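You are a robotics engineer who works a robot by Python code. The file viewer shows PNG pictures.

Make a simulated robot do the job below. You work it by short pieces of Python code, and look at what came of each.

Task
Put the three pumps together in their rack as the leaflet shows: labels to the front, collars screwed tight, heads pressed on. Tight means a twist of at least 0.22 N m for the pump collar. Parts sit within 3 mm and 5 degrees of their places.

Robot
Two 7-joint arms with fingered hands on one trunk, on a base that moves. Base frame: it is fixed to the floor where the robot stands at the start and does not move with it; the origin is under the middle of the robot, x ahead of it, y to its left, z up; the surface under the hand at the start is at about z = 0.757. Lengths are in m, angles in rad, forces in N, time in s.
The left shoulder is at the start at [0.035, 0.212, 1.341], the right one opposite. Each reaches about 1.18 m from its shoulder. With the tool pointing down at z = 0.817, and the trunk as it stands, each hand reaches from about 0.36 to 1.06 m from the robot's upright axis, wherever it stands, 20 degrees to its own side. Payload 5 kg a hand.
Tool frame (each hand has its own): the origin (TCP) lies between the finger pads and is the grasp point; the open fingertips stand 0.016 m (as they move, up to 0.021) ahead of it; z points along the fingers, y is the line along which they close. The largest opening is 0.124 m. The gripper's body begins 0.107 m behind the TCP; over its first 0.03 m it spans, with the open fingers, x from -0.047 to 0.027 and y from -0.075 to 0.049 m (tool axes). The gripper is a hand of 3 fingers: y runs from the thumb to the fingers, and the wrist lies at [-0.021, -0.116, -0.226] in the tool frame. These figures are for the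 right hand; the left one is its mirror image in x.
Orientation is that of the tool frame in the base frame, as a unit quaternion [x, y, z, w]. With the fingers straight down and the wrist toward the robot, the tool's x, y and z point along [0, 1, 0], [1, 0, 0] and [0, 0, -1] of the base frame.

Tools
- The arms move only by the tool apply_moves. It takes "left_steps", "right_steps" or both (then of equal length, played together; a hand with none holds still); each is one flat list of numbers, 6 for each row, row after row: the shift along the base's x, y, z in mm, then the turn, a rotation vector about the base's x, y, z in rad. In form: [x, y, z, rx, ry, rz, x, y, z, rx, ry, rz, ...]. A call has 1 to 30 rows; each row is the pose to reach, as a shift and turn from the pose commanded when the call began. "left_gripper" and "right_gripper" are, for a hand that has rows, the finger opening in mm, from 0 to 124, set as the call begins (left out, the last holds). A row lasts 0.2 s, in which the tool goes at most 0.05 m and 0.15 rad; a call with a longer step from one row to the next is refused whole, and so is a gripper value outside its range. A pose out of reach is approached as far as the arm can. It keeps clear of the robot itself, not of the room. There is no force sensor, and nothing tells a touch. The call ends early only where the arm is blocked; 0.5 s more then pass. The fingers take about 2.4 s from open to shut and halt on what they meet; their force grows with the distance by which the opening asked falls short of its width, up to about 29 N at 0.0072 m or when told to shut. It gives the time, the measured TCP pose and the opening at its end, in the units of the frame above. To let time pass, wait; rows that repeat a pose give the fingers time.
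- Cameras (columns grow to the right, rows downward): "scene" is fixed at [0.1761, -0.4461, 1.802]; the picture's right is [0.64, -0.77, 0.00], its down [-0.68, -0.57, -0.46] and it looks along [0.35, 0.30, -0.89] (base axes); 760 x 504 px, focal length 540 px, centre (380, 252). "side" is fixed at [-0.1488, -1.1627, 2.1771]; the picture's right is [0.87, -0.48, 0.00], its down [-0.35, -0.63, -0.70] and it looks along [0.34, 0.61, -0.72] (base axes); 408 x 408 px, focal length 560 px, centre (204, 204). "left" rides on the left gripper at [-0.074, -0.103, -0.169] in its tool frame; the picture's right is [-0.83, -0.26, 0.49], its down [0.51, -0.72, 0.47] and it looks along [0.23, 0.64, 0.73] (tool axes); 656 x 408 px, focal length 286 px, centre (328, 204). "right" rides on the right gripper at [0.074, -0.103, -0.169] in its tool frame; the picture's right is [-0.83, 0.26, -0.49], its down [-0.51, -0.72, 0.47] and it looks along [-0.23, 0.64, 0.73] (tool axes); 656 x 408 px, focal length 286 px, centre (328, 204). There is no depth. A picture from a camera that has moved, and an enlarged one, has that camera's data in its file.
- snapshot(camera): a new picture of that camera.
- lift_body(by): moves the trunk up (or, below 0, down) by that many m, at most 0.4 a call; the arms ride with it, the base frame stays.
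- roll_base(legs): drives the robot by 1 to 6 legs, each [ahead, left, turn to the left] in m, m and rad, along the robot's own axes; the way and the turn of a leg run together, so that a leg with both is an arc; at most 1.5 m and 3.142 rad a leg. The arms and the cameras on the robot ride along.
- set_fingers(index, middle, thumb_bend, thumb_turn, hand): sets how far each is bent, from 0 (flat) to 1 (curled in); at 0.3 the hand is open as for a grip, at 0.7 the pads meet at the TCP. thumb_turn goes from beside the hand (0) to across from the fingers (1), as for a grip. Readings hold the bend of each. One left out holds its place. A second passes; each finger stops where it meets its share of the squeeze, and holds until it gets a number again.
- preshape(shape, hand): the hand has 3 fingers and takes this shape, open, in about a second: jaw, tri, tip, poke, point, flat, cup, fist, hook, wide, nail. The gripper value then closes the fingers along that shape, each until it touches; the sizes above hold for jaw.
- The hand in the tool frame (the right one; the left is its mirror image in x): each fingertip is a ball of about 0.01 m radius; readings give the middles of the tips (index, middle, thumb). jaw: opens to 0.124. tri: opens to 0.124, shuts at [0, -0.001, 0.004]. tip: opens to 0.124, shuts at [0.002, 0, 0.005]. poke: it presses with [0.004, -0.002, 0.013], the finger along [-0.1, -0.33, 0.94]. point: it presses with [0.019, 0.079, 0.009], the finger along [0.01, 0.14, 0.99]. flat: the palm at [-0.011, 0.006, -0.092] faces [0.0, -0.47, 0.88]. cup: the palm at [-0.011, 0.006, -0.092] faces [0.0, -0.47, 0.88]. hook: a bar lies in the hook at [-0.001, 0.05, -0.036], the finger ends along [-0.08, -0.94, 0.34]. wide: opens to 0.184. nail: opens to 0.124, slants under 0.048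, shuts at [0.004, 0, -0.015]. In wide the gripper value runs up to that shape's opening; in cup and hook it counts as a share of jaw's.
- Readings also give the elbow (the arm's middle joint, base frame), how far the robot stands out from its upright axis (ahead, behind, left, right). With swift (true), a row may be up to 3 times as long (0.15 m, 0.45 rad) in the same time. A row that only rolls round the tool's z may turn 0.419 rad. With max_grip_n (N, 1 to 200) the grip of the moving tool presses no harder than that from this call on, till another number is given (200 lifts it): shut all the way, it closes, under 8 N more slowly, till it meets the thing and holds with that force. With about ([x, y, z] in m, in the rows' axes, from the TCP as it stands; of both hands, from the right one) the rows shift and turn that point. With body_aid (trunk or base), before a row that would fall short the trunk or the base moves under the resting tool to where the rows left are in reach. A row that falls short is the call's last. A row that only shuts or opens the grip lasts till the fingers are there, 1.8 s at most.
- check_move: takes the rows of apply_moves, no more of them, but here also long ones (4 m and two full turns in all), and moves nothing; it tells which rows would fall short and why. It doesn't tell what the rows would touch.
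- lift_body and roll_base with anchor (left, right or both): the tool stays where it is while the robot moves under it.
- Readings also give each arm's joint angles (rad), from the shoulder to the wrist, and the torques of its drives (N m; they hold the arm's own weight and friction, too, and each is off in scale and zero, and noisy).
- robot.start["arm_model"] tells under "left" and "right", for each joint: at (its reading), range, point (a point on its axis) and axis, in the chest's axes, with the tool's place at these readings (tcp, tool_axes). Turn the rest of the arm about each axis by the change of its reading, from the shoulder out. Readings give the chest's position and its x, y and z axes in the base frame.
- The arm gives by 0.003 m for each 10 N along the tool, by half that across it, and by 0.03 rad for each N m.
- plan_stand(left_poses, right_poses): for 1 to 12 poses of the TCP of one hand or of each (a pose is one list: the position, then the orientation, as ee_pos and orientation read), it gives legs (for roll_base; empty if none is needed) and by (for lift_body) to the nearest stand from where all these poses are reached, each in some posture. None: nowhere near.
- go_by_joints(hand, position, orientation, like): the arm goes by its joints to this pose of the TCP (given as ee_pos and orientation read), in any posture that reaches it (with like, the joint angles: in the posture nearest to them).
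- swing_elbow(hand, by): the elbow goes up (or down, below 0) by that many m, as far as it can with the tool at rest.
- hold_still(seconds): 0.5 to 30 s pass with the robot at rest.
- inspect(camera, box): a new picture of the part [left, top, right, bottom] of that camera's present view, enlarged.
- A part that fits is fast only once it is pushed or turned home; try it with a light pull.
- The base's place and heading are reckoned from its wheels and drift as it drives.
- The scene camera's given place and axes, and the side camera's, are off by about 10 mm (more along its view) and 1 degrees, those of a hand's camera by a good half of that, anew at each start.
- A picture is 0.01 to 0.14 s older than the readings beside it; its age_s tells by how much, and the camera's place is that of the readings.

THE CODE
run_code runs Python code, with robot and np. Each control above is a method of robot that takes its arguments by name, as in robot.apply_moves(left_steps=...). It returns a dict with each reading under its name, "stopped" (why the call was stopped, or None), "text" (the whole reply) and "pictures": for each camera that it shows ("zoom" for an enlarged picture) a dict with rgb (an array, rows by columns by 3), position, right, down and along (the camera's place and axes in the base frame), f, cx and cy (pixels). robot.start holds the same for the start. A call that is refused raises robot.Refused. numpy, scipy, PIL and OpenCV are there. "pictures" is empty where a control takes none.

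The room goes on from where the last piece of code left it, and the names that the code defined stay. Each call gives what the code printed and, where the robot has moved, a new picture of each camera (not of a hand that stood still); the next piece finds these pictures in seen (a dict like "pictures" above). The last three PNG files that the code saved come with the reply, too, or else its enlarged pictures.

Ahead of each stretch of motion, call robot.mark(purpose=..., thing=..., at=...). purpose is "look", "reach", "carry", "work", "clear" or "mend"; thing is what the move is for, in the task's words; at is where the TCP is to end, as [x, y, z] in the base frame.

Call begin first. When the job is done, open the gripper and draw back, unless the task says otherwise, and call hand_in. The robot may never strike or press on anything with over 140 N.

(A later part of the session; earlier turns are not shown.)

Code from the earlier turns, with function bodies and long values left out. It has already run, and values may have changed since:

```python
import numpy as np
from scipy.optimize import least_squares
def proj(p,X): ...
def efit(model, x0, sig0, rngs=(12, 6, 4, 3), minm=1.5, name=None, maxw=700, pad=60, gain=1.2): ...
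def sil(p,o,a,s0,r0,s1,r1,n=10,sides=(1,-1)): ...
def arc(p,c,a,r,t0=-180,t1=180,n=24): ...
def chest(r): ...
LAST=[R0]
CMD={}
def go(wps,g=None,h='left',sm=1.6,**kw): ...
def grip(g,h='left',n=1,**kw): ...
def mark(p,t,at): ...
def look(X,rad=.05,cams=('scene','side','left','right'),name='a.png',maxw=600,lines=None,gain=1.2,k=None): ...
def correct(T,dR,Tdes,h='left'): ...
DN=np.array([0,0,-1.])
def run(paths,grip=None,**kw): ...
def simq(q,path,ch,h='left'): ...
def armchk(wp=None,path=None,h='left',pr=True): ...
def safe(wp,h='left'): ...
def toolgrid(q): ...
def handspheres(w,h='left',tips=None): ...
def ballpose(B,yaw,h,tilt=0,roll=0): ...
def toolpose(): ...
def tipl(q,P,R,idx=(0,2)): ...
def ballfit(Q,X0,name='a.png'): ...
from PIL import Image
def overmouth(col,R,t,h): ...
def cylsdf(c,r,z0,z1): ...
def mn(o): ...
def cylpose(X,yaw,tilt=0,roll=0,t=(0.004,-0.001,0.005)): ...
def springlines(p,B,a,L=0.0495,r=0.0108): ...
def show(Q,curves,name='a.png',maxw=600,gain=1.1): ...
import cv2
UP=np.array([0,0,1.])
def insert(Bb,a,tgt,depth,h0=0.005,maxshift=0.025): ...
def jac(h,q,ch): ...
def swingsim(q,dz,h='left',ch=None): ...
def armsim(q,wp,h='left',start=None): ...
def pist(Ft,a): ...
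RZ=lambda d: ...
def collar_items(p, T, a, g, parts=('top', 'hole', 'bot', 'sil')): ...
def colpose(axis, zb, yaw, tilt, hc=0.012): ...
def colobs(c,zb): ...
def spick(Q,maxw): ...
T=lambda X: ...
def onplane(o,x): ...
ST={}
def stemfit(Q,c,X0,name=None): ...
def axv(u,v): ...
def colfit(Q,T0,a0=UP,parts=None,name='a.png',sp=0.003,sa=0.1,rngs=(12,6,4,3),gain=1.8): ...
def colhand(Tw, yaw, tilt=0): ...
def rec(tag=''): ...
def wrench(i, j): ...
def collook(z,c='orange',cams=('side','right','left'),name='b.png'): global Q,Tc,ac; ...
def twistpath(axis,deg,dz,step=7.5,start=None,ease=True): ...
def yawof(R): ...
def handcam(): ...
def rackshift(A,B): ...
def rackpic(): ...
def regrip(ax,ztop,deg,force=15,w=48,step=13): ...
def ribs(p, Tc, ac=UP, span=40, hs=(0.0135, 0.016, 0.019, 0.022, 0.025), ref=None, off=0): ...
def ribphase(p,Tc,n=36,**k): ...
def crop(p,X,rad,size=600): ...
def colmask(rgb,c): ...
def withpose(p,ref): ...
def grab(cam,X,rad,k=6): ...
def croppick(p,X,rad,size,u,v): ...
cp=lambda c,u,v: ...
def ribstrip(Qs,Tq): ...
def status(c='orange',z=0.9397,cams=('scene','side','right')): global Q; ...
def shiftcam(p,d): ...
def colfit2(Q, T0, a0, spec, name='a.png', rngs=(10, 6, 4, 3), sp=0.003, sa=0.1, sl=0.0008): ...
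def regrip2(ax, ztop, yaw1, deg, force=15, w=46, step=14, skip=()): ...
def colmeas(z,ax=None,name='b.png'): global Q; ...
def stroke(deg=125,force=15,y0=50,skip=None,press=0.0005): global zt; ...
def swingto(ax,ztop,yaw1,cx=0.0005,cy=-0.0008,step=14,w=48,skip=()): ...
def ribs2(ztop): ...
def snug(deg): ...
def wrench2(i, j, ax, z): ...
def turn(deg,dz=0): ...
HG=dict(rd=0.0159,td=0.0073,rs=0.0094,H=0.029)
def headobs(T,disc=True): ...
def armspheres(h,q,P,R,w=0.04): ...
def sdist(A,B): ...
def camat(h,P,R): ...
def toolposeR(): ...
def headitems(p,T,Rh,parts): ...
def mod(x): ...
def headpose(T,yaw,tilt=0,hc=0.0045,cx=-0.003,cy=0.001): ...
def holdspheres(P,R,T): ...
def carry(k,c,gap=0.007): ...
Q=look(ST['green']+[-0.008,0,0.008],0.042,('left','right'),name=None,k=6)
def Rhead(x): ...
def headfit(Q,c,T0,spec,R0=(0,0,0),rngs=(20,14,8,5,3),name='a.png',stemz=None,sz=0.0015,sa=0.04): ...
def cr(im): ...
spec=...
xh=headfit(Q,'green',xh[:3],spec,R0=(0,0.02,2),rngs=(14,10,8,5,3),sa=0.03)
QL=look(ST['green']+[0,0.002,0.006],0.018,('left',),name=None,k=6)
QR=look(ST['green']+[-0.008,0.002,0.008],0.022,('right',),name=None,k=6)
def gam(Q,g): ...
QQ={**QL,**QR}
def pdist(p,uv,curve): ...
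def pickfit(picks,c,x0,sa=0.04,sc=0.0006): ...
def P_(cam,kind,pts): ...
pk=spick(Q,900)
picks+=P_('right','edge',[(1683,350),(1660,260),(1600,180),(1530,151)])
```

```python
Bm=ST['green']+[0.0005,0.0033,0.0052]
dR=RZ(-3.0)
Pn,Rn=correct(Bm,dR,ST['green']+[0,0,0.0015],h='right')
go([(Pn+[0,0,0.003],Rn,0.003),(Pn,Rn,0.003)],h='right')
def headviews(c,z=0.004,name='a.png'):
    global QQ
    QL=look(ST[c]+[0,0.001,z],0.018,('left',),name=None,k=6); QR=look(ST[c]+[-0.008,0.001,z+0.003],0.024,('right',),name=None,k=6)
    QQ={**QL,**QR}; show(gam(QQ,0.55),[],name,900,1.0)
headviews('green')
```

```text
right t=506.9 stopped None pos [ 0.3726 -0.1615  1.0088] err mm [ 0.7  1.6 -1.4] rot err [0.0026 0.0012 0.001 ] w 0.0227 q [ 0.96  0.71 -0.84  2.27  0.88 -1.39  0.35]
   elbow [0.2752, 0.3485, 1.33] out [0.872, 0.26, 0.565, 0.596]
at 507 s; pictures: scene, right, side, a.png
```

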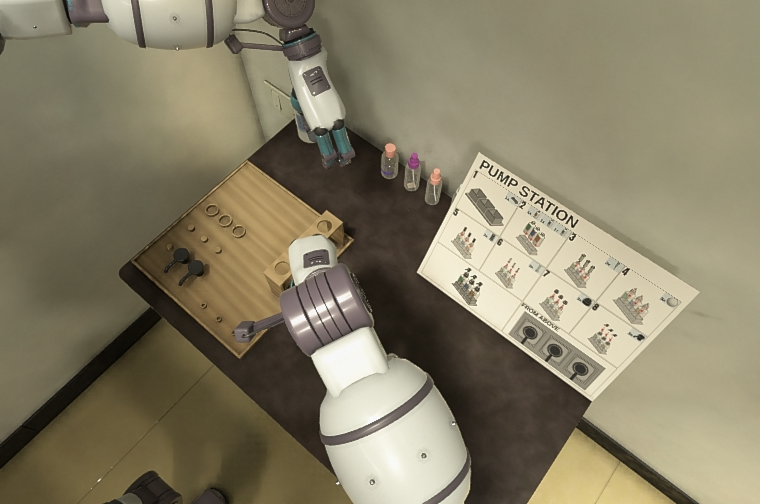

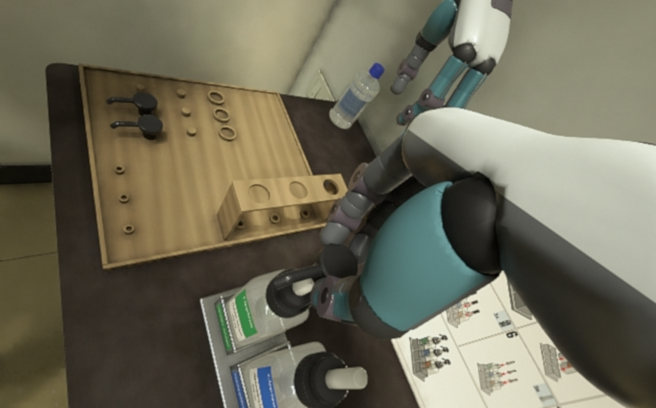

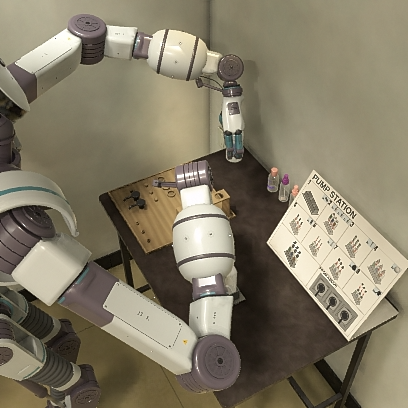

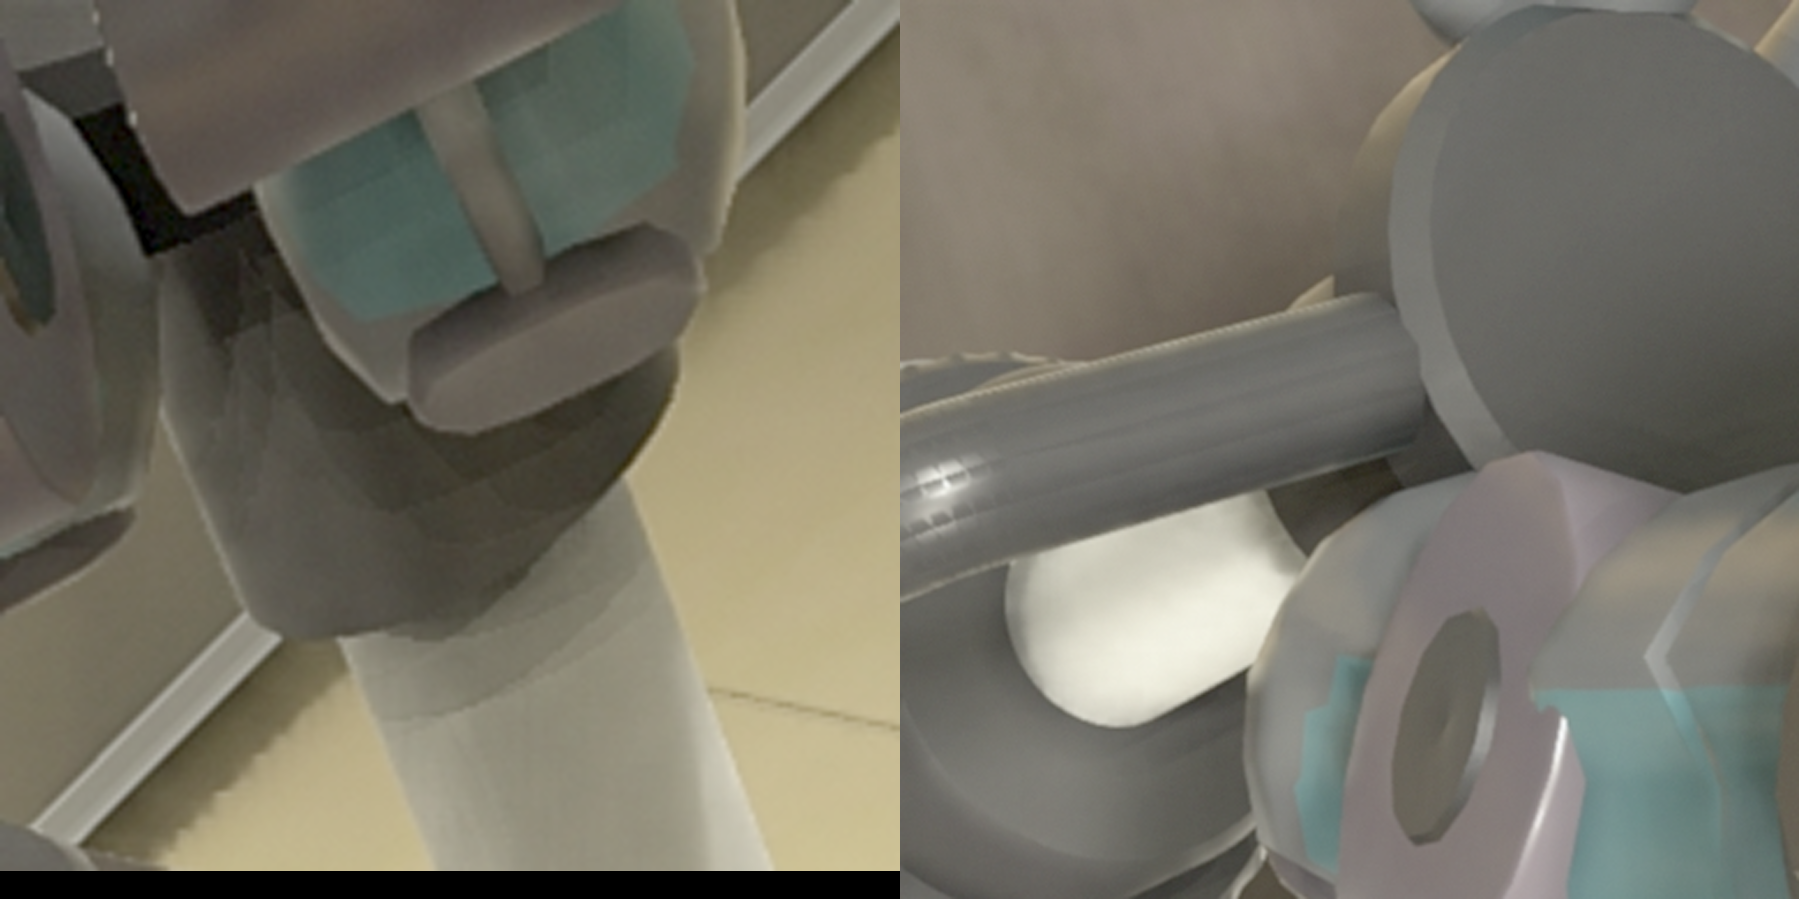

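```python
pk=spick(QQ,900)
picks=P_('left','bot',[(255,622),(290,639),(335,638),(625,475),(650,442),(672,405),(681,370)])+P_('left','sil0',[(162,420),(243,605)])
picks+=P_('left','stem0',[(345,645),(438,868)])+P_('left','stem1',[(632,492),(775,868)])
picks+=P_('right','bot',[(1290,305),(1310,285),(1332,275),(1266,490),(1285,528),(1308,556)])
picks+=P_('right','low',[(1334,260),(1350,170),(1400,95),(1387,460),(1403,487)])+P_('right','edge',[(1389,220),(1402,140),(1397,300),(1432,405),(1478,468)])+P_('right','top',[(1431,220),(1445,130),(1447,325),(1480,400),(1515,452)])
picks+=P_('right','spout0',[(905,413),(1350,295)])+P_('right','spout1',[(905,598),(1410,445)])
picks+=P_('right','stem1',[(1170,712),(1252,665)])+P_('right','sbase',[(1005,600),(1025,675),(1075,717),(1120,727)])
xp=pickfit(picks,'green',np.r_[ST['green']+[0,0,0.0305],0,0.0,-1])
```

```text
res [-0.02  0.08 -0.01 -0.03 -0.06  0.03  0.08  0.21 -0.09 -0.14 -0.21  0.18  0.08 -0.05  0.07 -0.03 -0.06  0.   -0.03  0.04  0.14 -0.02  0.08  0.18
  0.1   0.15  0.03  0.18 -0.02 -0.44 -0.24 -0.44 -0.38 -0.25  0.08  0.14 -1.35 -0.28 -0.18 -0.1   0.33  0.02 -0.22 -0.09]
 head top [ 0.3738 -0.1609  1.0101] tilt [ 0.0055 -0.0168] +- [0.0053 0.008 ] yaw -1.8 cam [-0.0001  0.0001 -0.0003] [-0.0017  0.0011  0.0009] r [0.0098 0.0156]
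 socket mouth - stem top [-0.0235  0.2835  2.6806]
at 507 s; pictures: none, as the robot has not moved
```

```python
def recR(): r=LAST[0]; return np.array(r['right_joint angles']),np.array(r['right_joint torques']),chest(r)
def forceR(base):
    q,t,c=recR(); J=jac('right',q,c)[0]; d=t-base[1]
    sg=np.array([1.2,1.2,1.2,1.0,0.2,0.2,0.12]); pr=np.array([10,10,40,.3,.3,.3])
    A=np.vstack([J.T/sg[:,None],np.diag(1/pr)]); w=np.linalg.lstsq(A,np.r_[d/sg,np.zeros(6)],rcond=None)[0]
    print('  force on the thing',w.round(1),'dz mm %.1f'%((LAST[0]['right_ee_pos'][2]-CMD['right'][0][2])*1000),LAST[0]['right_fingertips']); return w
def sideview(c,name='a.png',z=-0.01):
    global QQ
    QL=look(ST[c]+[0,0.0,z],0.04,('left',),name=None,k=6); QR=look(ST[c]+[-0.01,0.0,z+0.003],0.045,('right',),name=None,k=6)
    QQ={**QL,**QR}
    cv=[arc(QL['left'],ST[c]-[0,0,h],UP,0.0098,-90,90,14)[0][1] for h in np.arange(0,0.036,0.005)]
    show(gam(QQ,0.6),cv,name,900,1.0)
BASE=recR(); Pin,Rin=CMD['right']
mark('work','pump head on the green bottle',Pin-[0,0,0.03])
go([(Pin+[0,-0.0002,-0.0147],Rin,0.004)],h='right'); forceR(BASE); sideview('green')
```

```text
right t=508.3 stopped None pos [ 0.3733 -0.1614  1.0007] err mm [1.4 1.9 5.2] rot err [ 0.0049 -0.004   0.001 ] w 0.0235 q [ 0.95  0.71 -0.85  2.26  0.87 -1.37  0.33]
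   elbow [0.2752, 0.3485, 1.33] out [0.871, 0.26, 0.565, 0.597]
  force on the thing [ 0.4  0.8 -9.5 -0.  -0.   0. ] dz mm 5.2 [[0.0082, 0.0213, 0.0057], [-0.0152, 0.0203, 0.0046], [0.0013, -0.0236, 0.0033]]
at 508 s; pictures: scene, right, side, a.png
```

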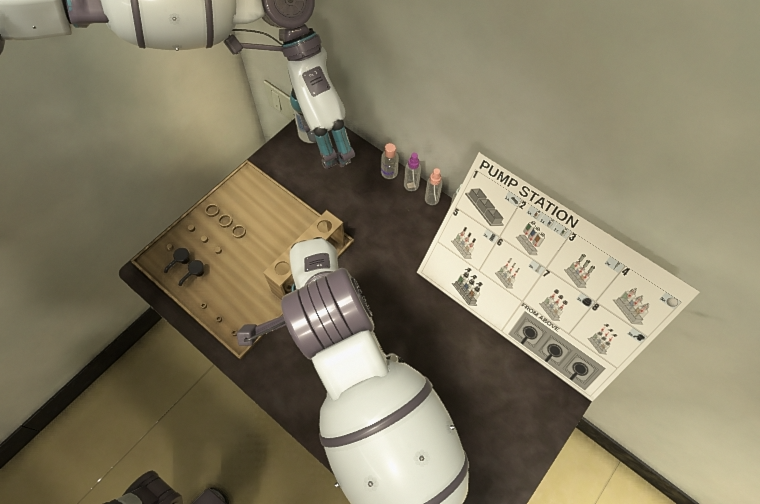

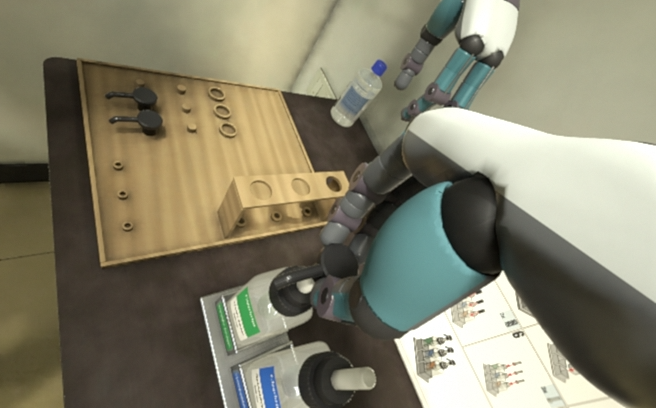

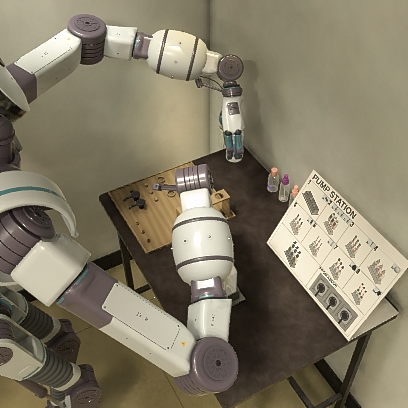

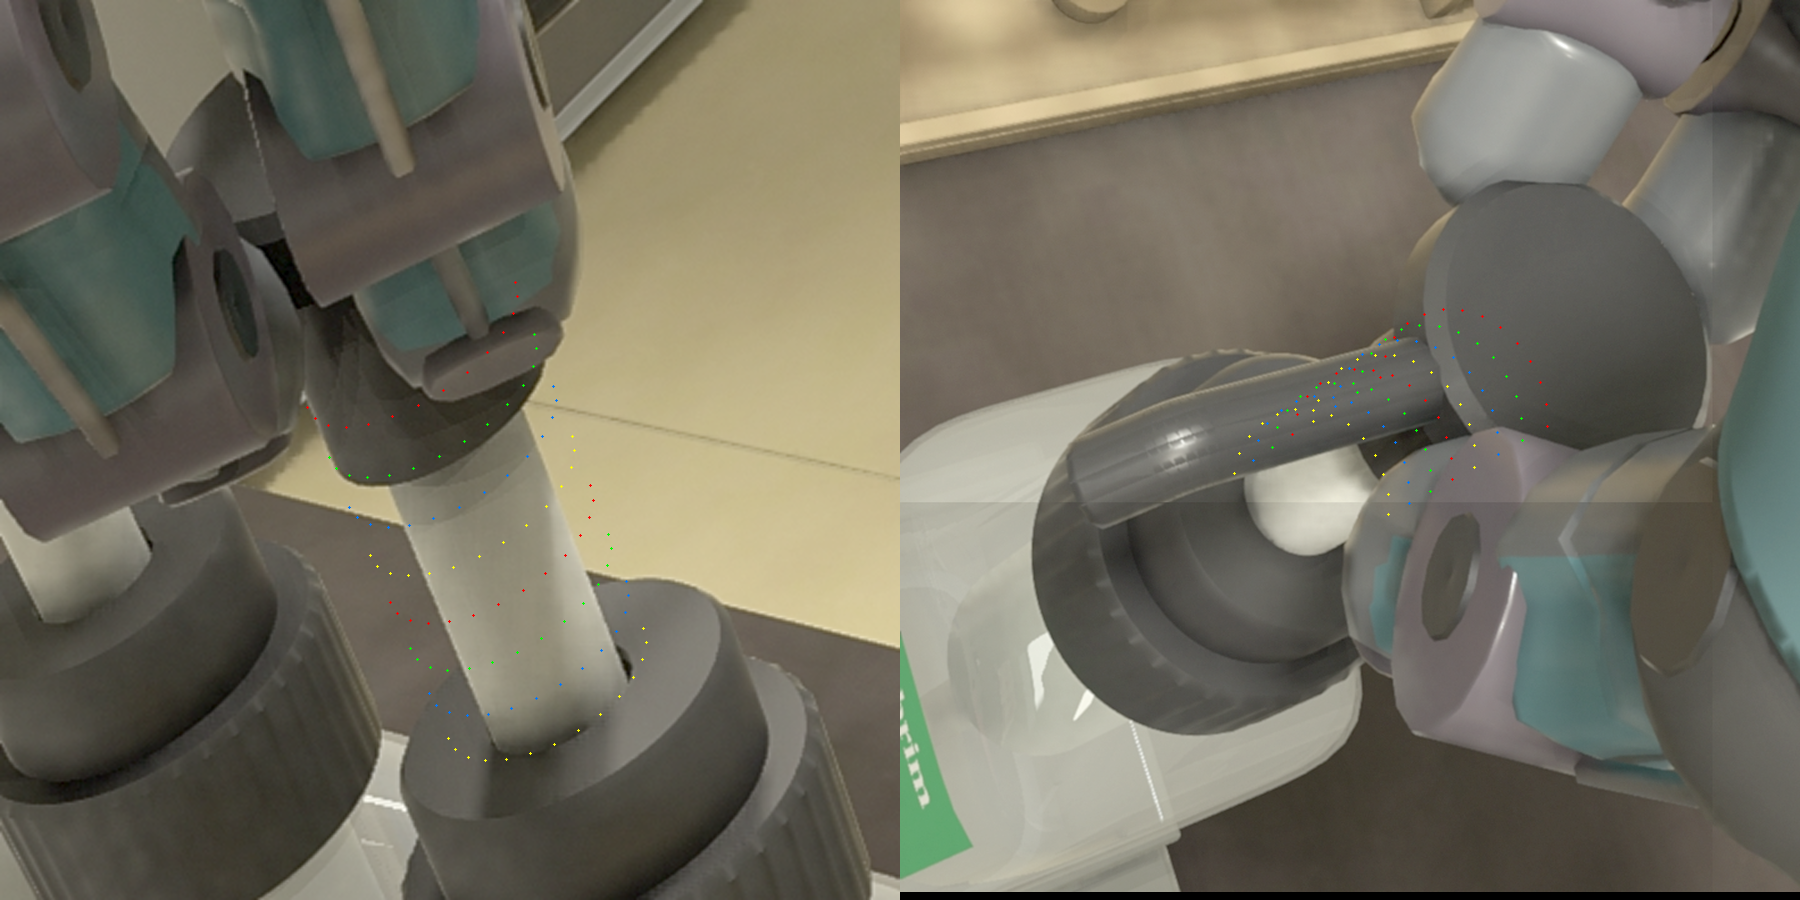

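```python
def press(d,c='green',force=None,v=0.003,name='a.png'):
    P,R=CMD['right']; kw={} if force is None else dict(max_grip_n=force,g=0)
    go([(P-[0,0,d],R,v)],h='right',**kw); w=forceR(BASE); print('  TCP z %.4f'%LAST[0]['right_ee_pos'][2]); sideview(c,name); return w
press(0.005,force=18)
```

```text
right t=509.3 stopped None pos [ 0.3739 -0.1613  0.9957] err mm [2.  2.  5.2] rot err [ 0.0037 -0.0014  0.001 ] w 0.0223 q [ 0.94  0.71 -0.85  2.26  0.86 -1.36  0.33]
   elbow [0.2794, 0.3472, 1.3265] out [0.871, 0.26, 0.565, 0.597]
  force on the thing [ 0.2  0.3 -9.2  0.  -0.  -0. ] dz mm 5.2 [[0.0082, 0.0213, 0.0057], [-0.0159, 0.0206, 0.0042], [0.0005, -0.0218, 0.0027]]
  TCP z 0.9957
at 509 s; pictures: scene, right, side, a.png
```

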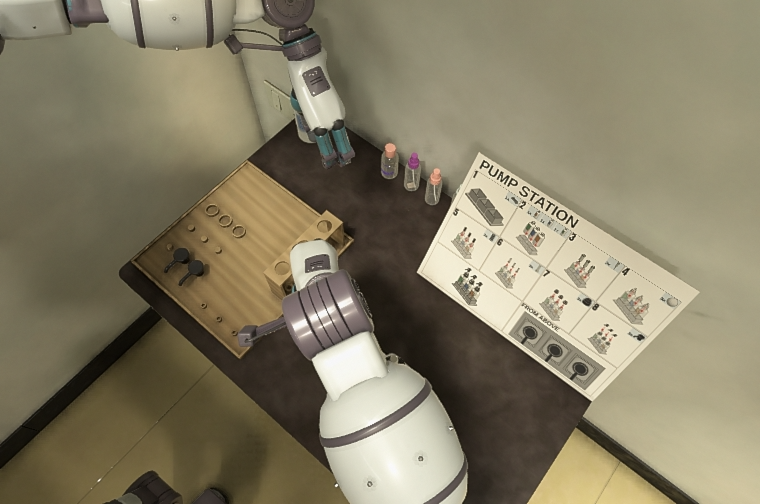

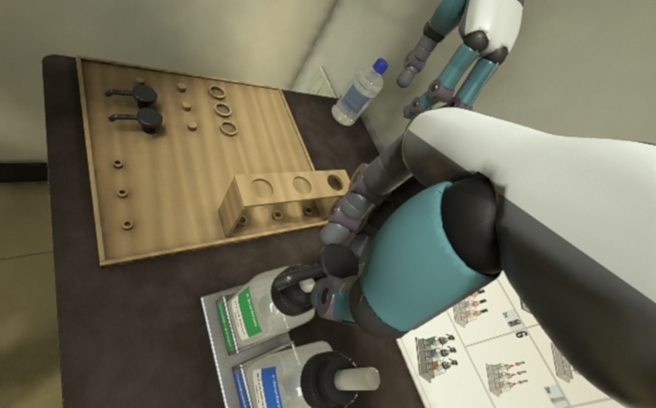

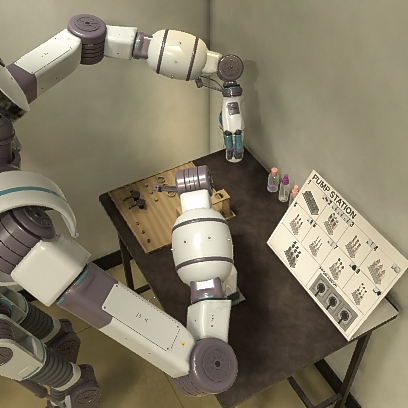

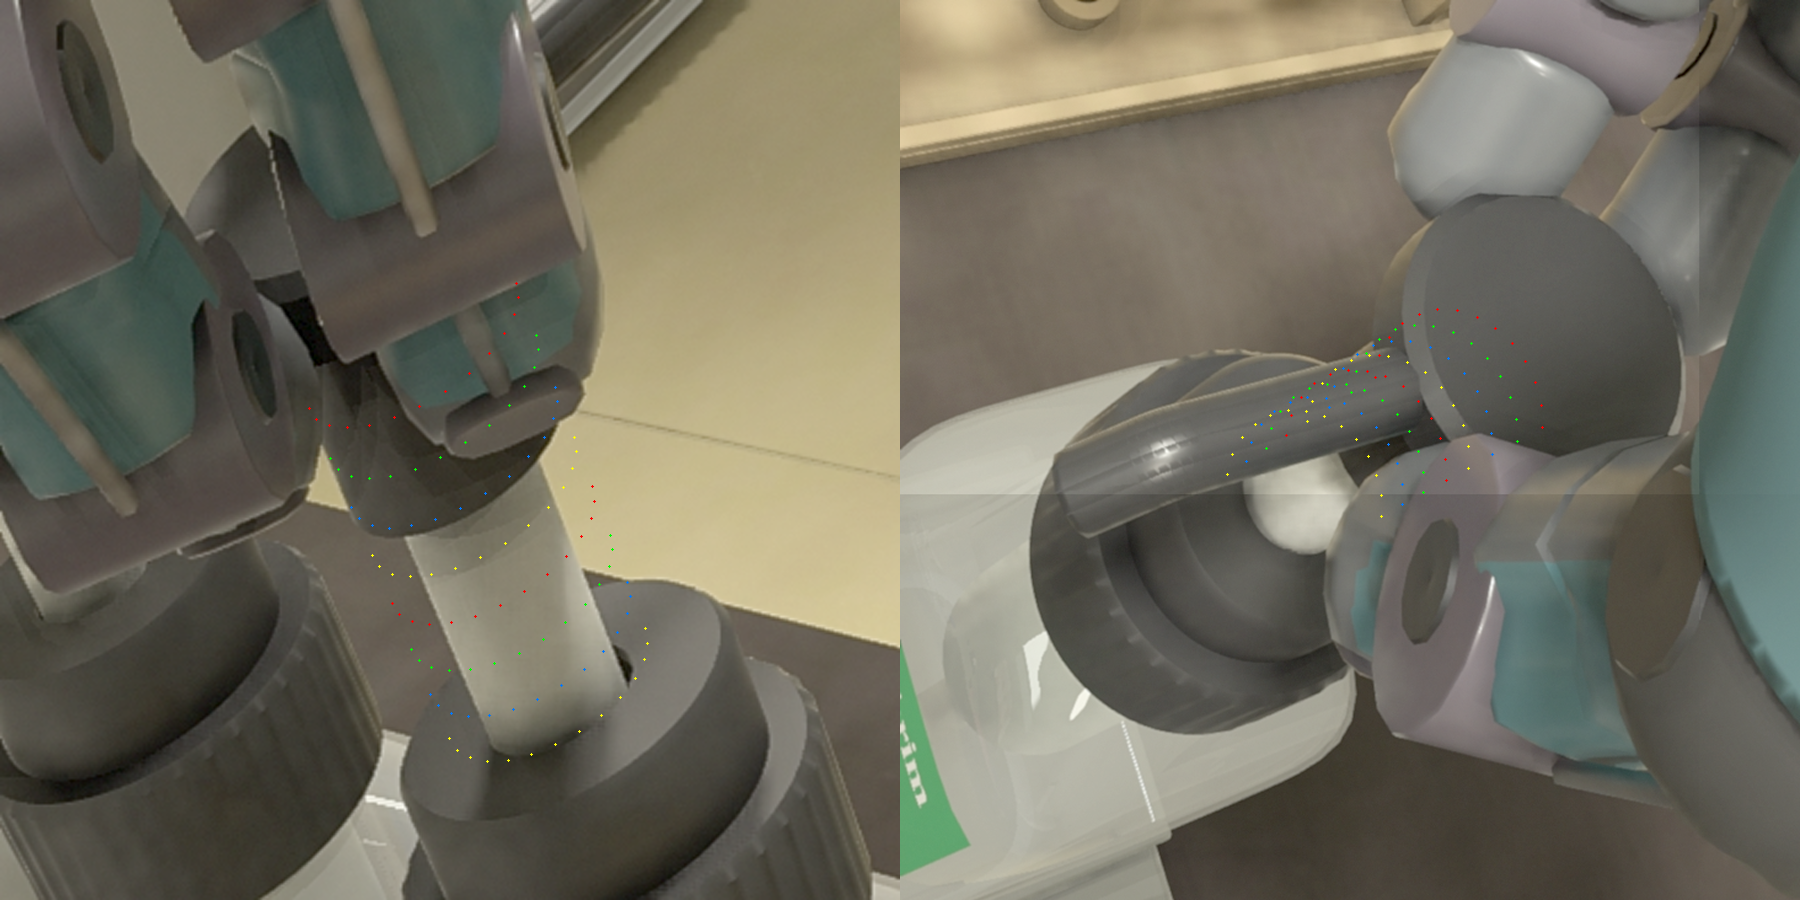

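```python
press(0.007)
```

```text
right t=510.4 stopped None pos [ 0.3725 -0.1615  0.9919] err mm [0.6 1.8 8.4] rot err [ 0.006  -0.0066  0.001 ] w 0.0228 q [ 0.94  0.71 -0.85  2.26  0.85 -1.36  0.33]
   elbow [0.2794, 0.3472, 1.3265] out [0.87, 0.26, 0.565, 0.598]
  force on the thing [  0.2   0.3 -21.5   0.1  -0.1  -0. ] dz mm 8.4 [[0.0082, 0.0213, 0.0057], [-0.0159, 0.0206, 0.0042], [0.0001, -0.0219, 0.0032]]
  TCP z 0.9919
at 511 s; pictures: scene, side, a.png
```

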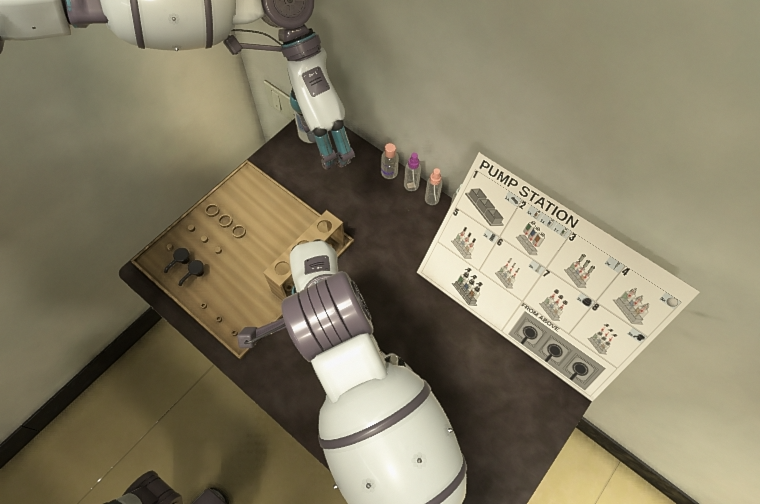

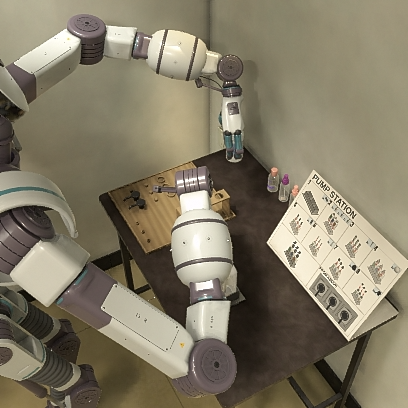

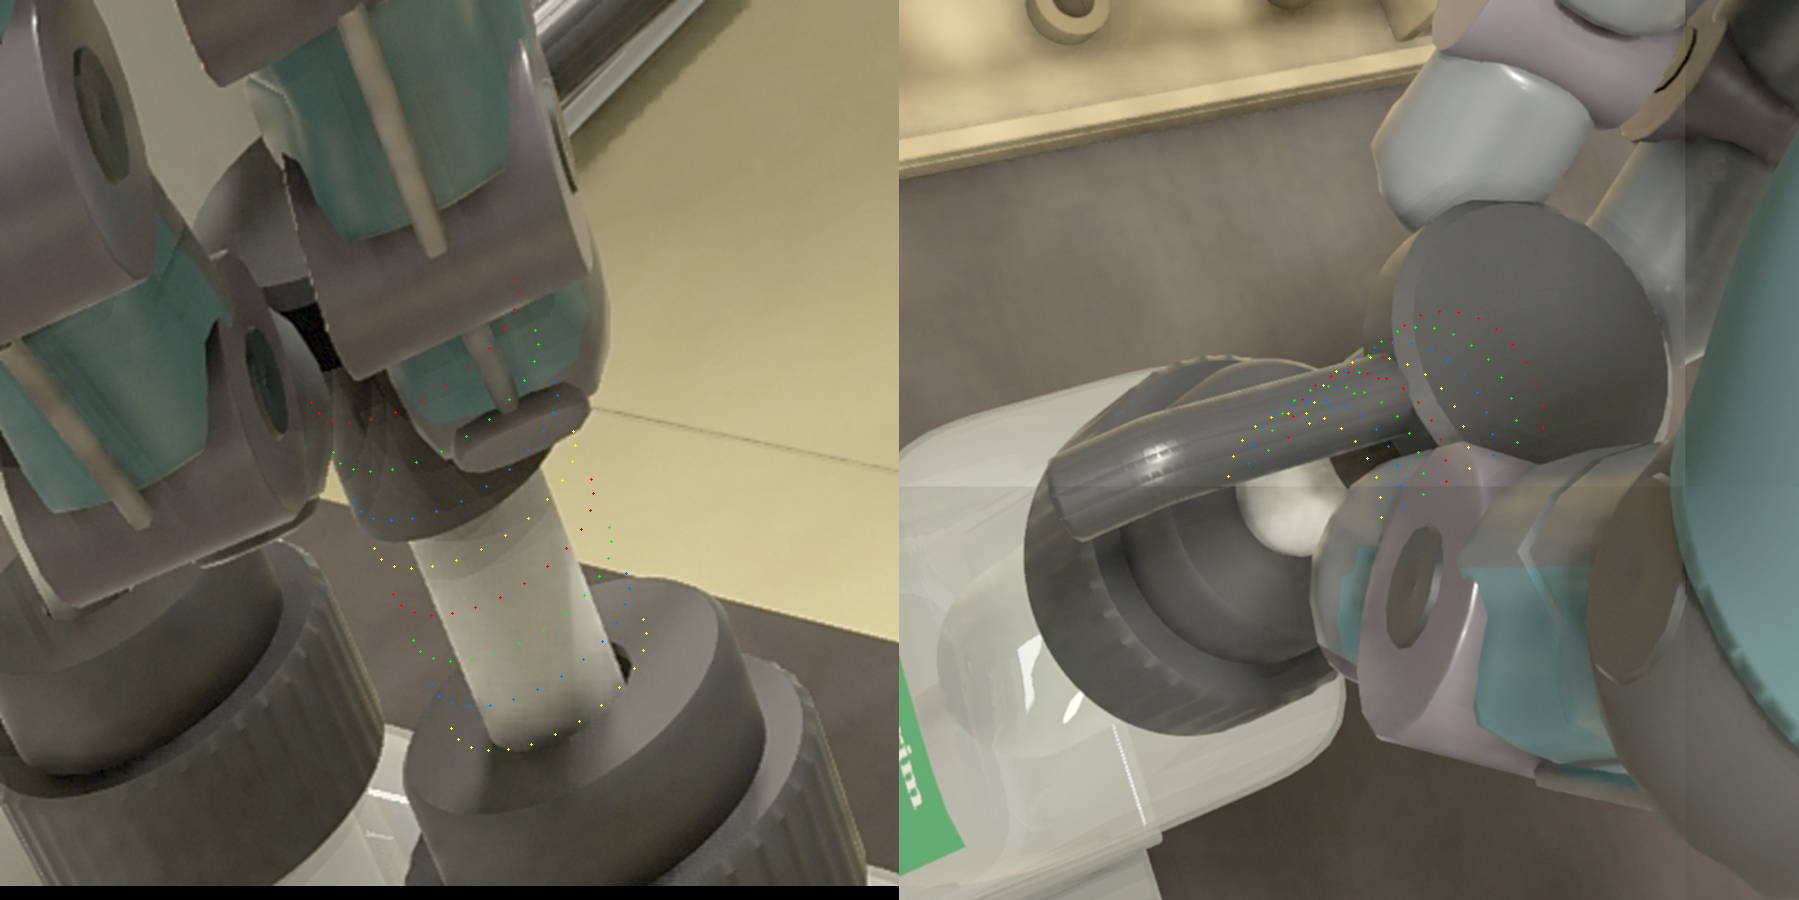

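```python
p=robot.inspect(camera='right',box=[400,335,470,400])['pictures']['zoom']; a=cv2.resize(p['rgb'],None,fx=1.6,fy=1.6,interpolation=cv2.INTER_CUBIC)
p=robot.inspect(camera='scene',box=[440,258,500,310])['pictures']['zoom']; b=cv2.resize(p['rgb'],None,fx=1.3,fy=1.3,interpolation=cv2.INTER_CUBIC)
H=max(a.shape[0],b.shape[0]); Image.fromarray(np.hstack([np.pad(i,((0,H-i.shape[0]),(0,0),(0,0))) for i in (a,b)])).save('a.png')
p=robot.inspect(camera='scene',box=[580,315,660,365])['pictures']['zoom']; Image.fromarray(cv2.resize(p['rgb'],None,fx=1.6,fy=1.6,interpolation=cv2.INTER_CUBIC)).save('b.png')
```

```text
at 515 s; pictures: b.png
```

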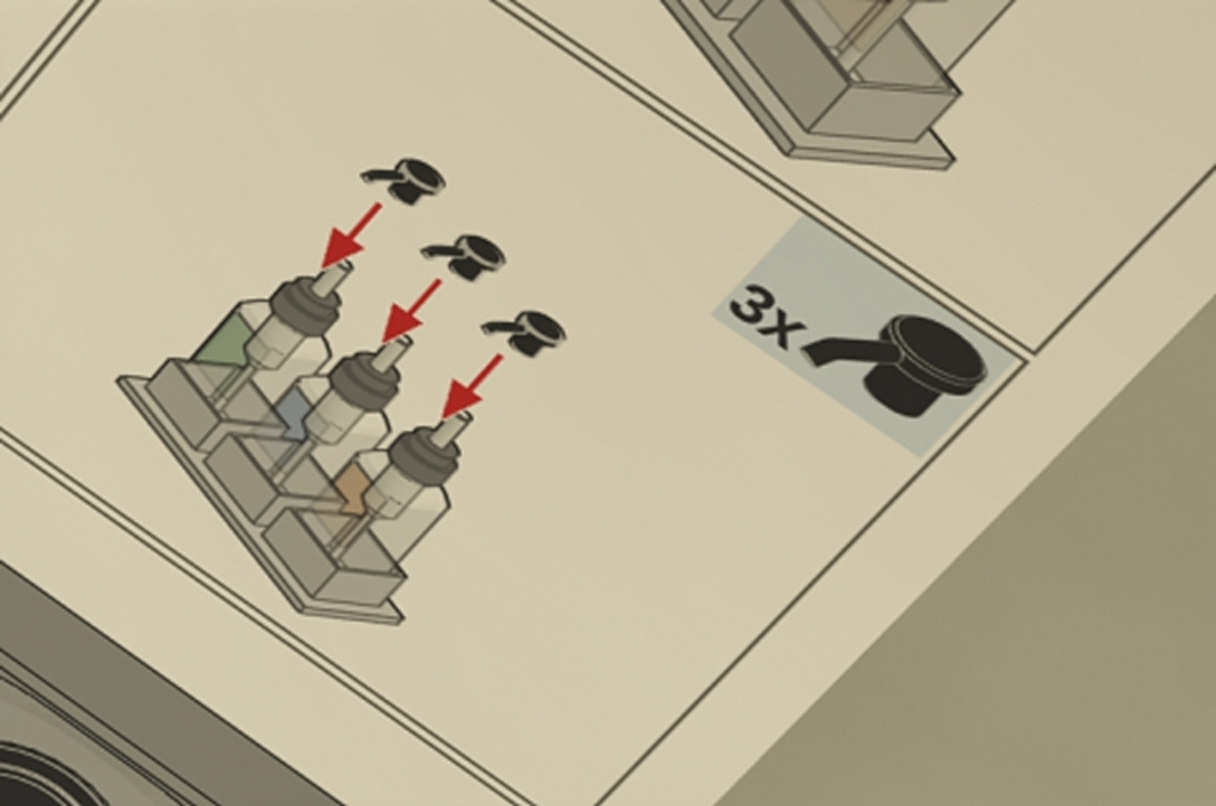

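```python
sideview('green','c.png')
p=robot.inspect(camera='scene',box=[440,258,500,310])['pictures']['zoom']; Image.fromarray(cv2.resize(p['rgb'],None,fx=1.8,fy=1.8,interpolation=cv2.INTER_CUBIC)).save('b.png')
```

```text
at 516 s; pictures: c.png, b.png
```

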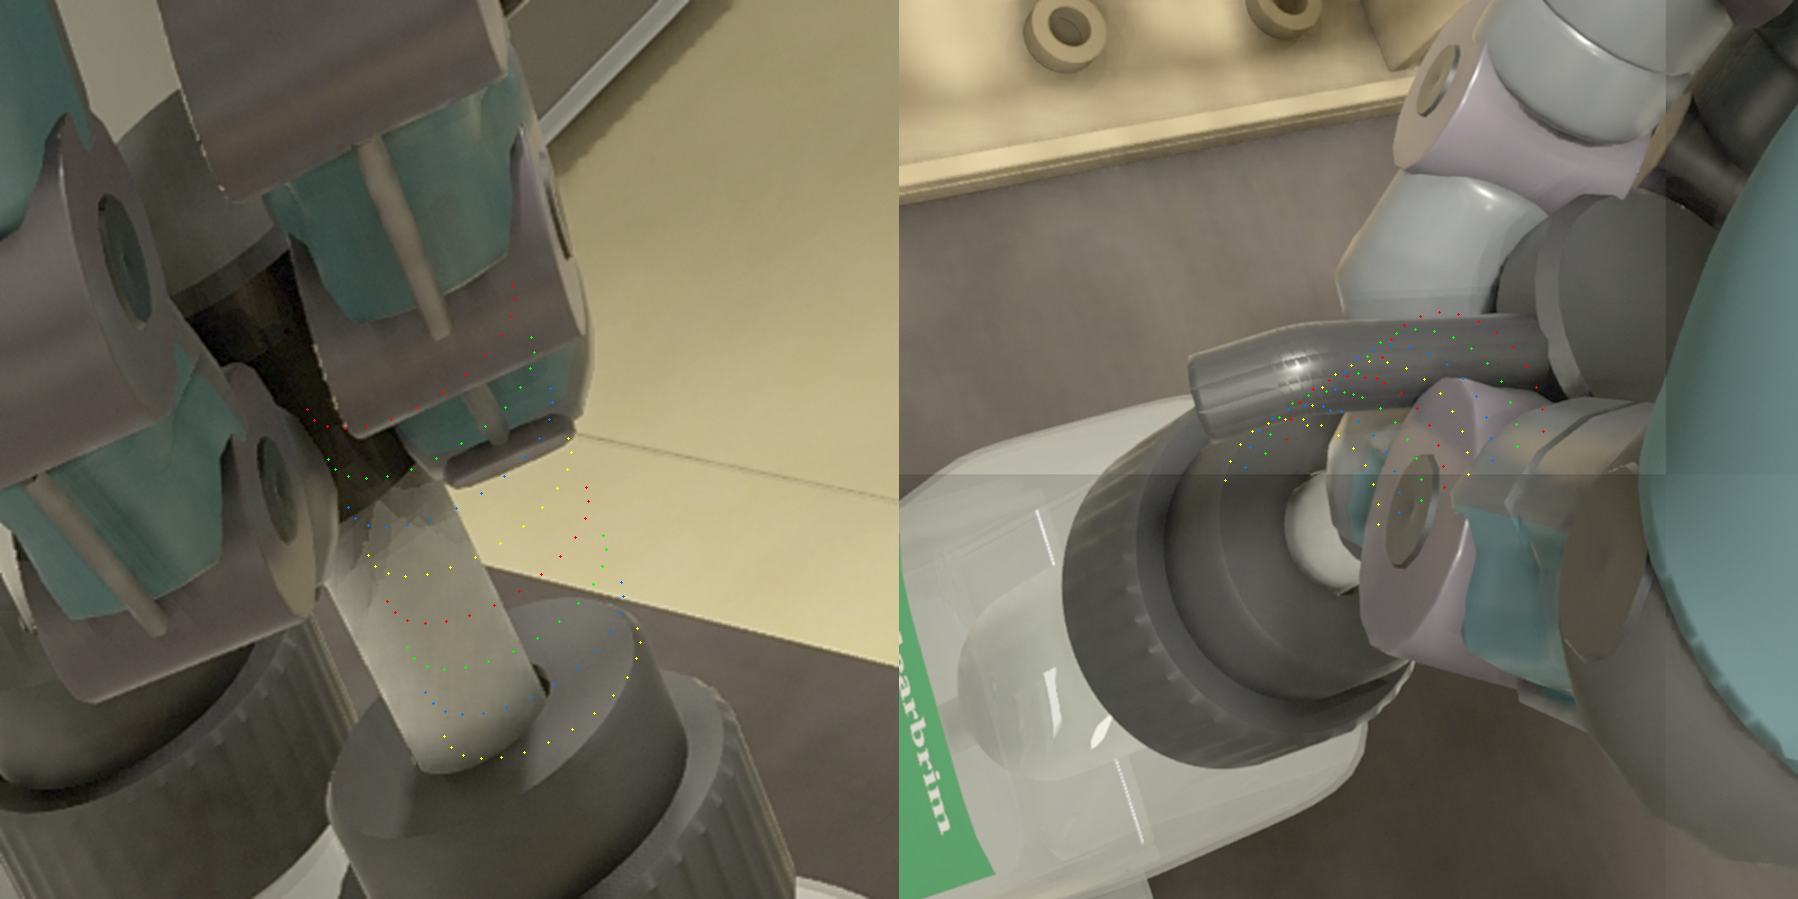

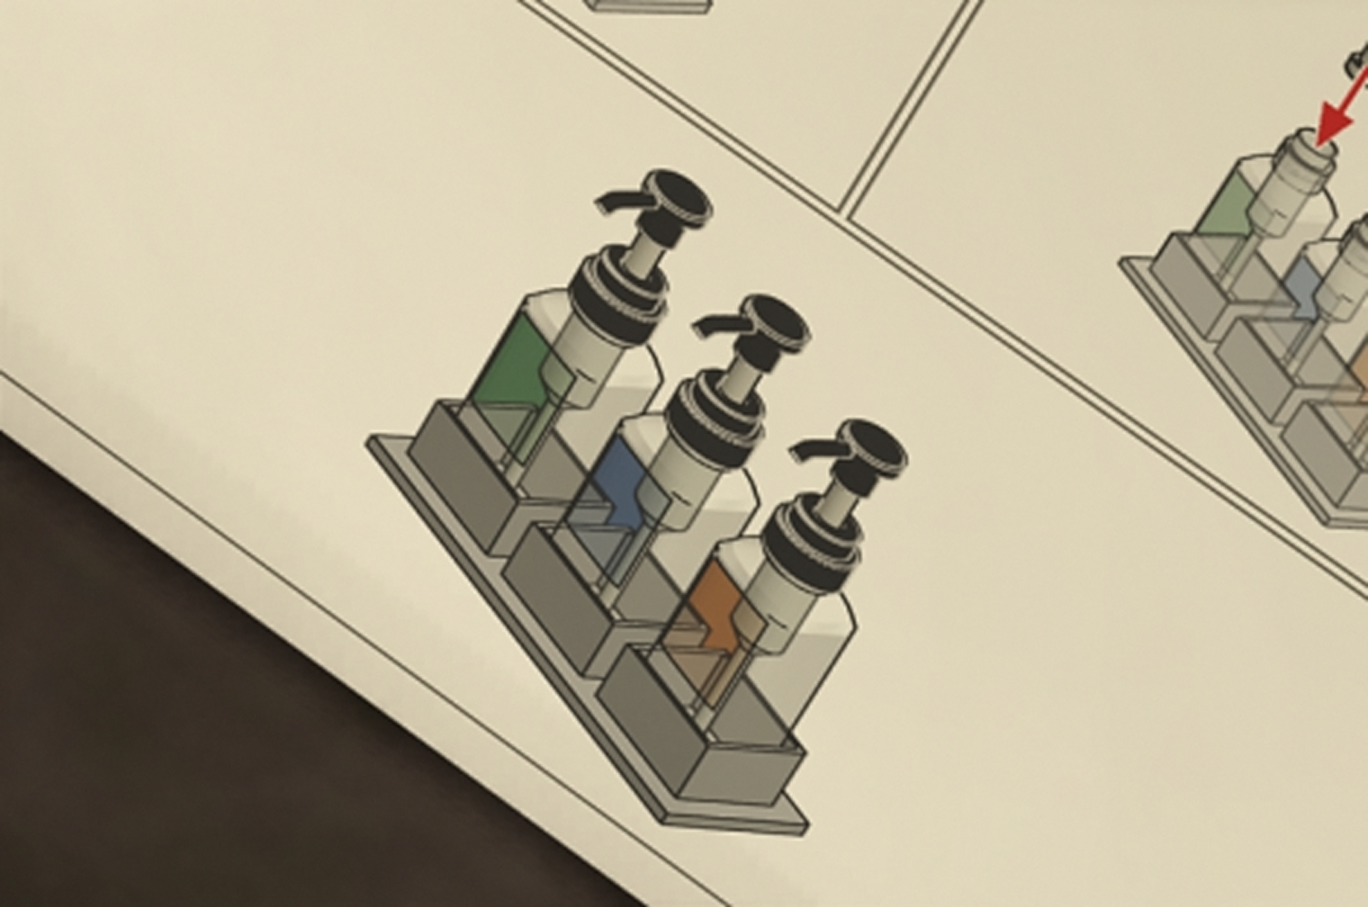

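```python
mark('mend','pump head on the green bottle',CMD['right'][0])
r=grip(42,h='right'); print(r['right_fingertips'])
sideview('green','a.png')
```

```text
right t=517.5 stopped None pos [ 0.3741 -0.1613  0.985 ] err mm [2.2 2.  1.5] rot err [ 0.0019 -0.0007  0.001 ] w 0.0411 q [ 0.92  0.72 -0.86  2.25  0.84 -1.35  0.32]
   elbow [0.2765, 0.3455, 1.3263] out [0.872, 0.26, 0.565, 0.598]
[[0.0094, 0.0301, 0.0052], [-0.0158, 0.0303, 0.0046], [0.0004, -0.0313, 0.0039]]
at 517 s; pictures: scene, right, side, a.png
```

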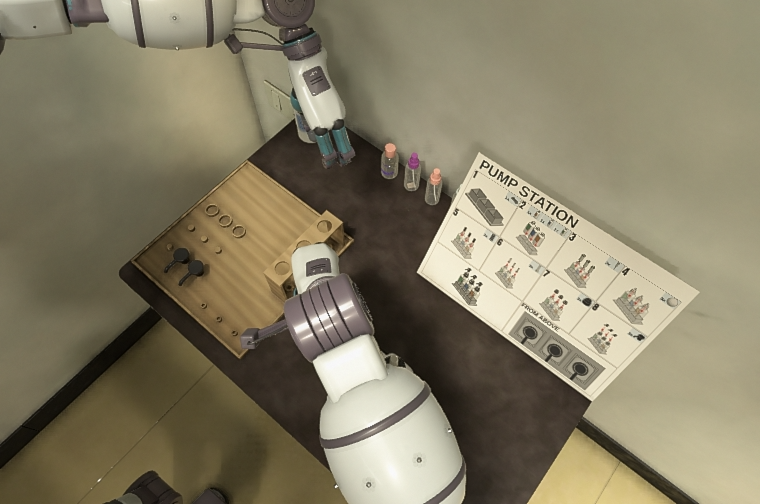

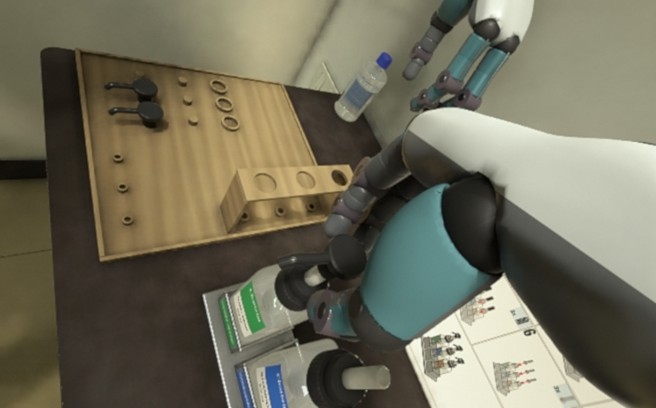

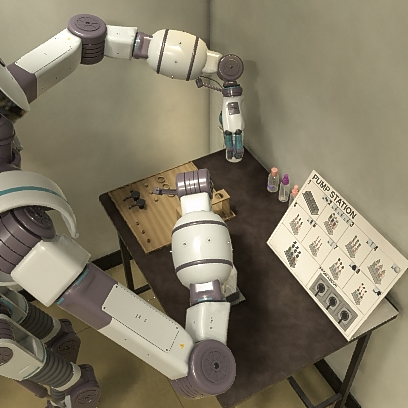

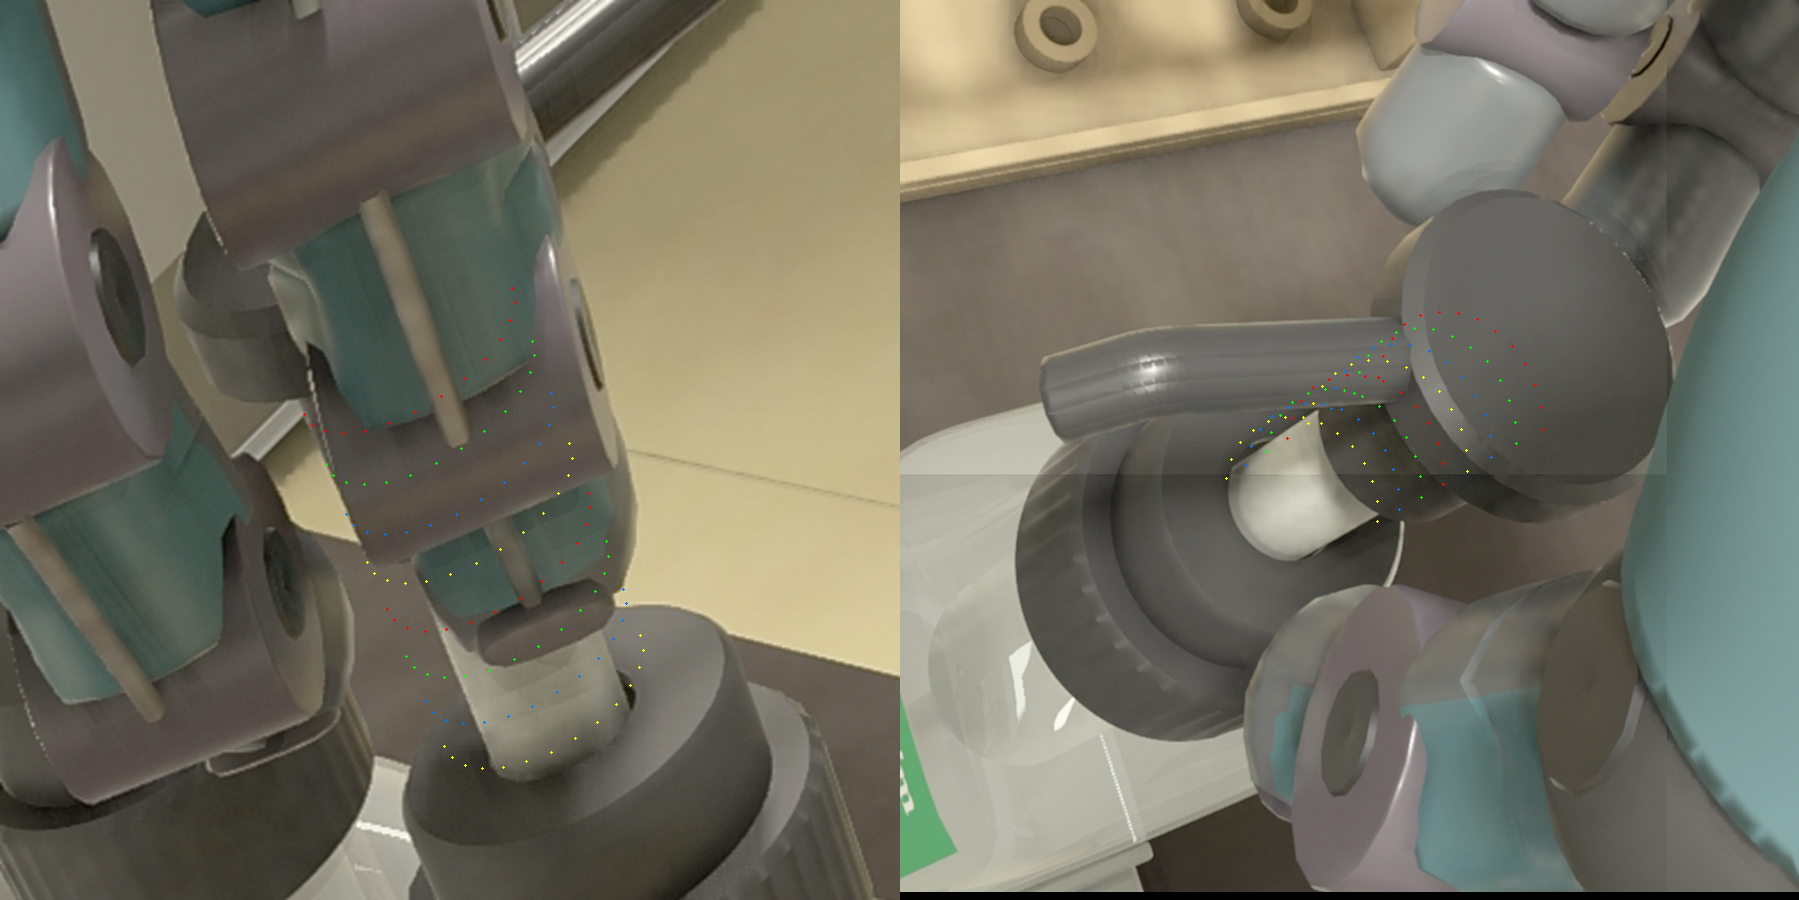

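```python
def headfit2(c,T0,yaw0,spec,name='a.png',rngs=(20,14,8,5,3),cams=('right',),rad=0.05):
    # head upright on the stem; the collar in the same picture takes out the camera's error
    Q=look(ST[c]+[-0.012,0,-0.005],rad,cams,name=None,k=6)
    def mod(x):
        it=[]; d=np.r_[x[5:7],0]
        for cam in cams:
            p=Q[cam]; T=x[:3]; it+=headitems(p,T,RZ(x[3]),spec[cam])
            for s in spec[cam]:
                Cz=np.r_[T[:2],x[4]]+d
                if s[0]=='col': it+=arc(p,Cz,UP,0.016,s[1],s[2],20)
                if s[0]=='knurl': it+=arc(p,Cz-[0,0,0.031],UP,0.0212,s[1],s[2],20)
                if s[0]=='sbase': it+=arc(p,Cz,UP,0.00655,s[1],s[2],12)
        return it
    x=efit(mod,np.r_[T0,yaw0,0.9406,0,0],[.002,.002,.003,5,.001,.0002,.0002],rngs=rngs,minm=0.5,name=name,maxw=900,gain=2.2,pad=25)
    print(' head top',x[:3],'yaw %.1f'%x[3],'collar top %.4f'%x[4],'head-collar %.1f mm'%((x[2]-x[4])*1000),'lean',x[5:7]); return x
spec={'right':[('top',-30,150),('top',200,330),('edge',-70,-25),('edge',15,60),('low',10,70),('spout',),('bot',0,80),('col',0,90),('knurl',-10,70),('sbase',-30,80)]}
xh=headfit2('green',np.r_[ST['green'][:2],0.995],-16,spec)
```

```text
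fit: n=164/188 med=0.80px inl=0.73
 head top [ 0.3731 -0.1598  0.9965] yaw -10.4 collar top 0.9341 head-collar 62.4 mm lean [0.0038 0.0003]
at 517 s; pictures: a.png
```

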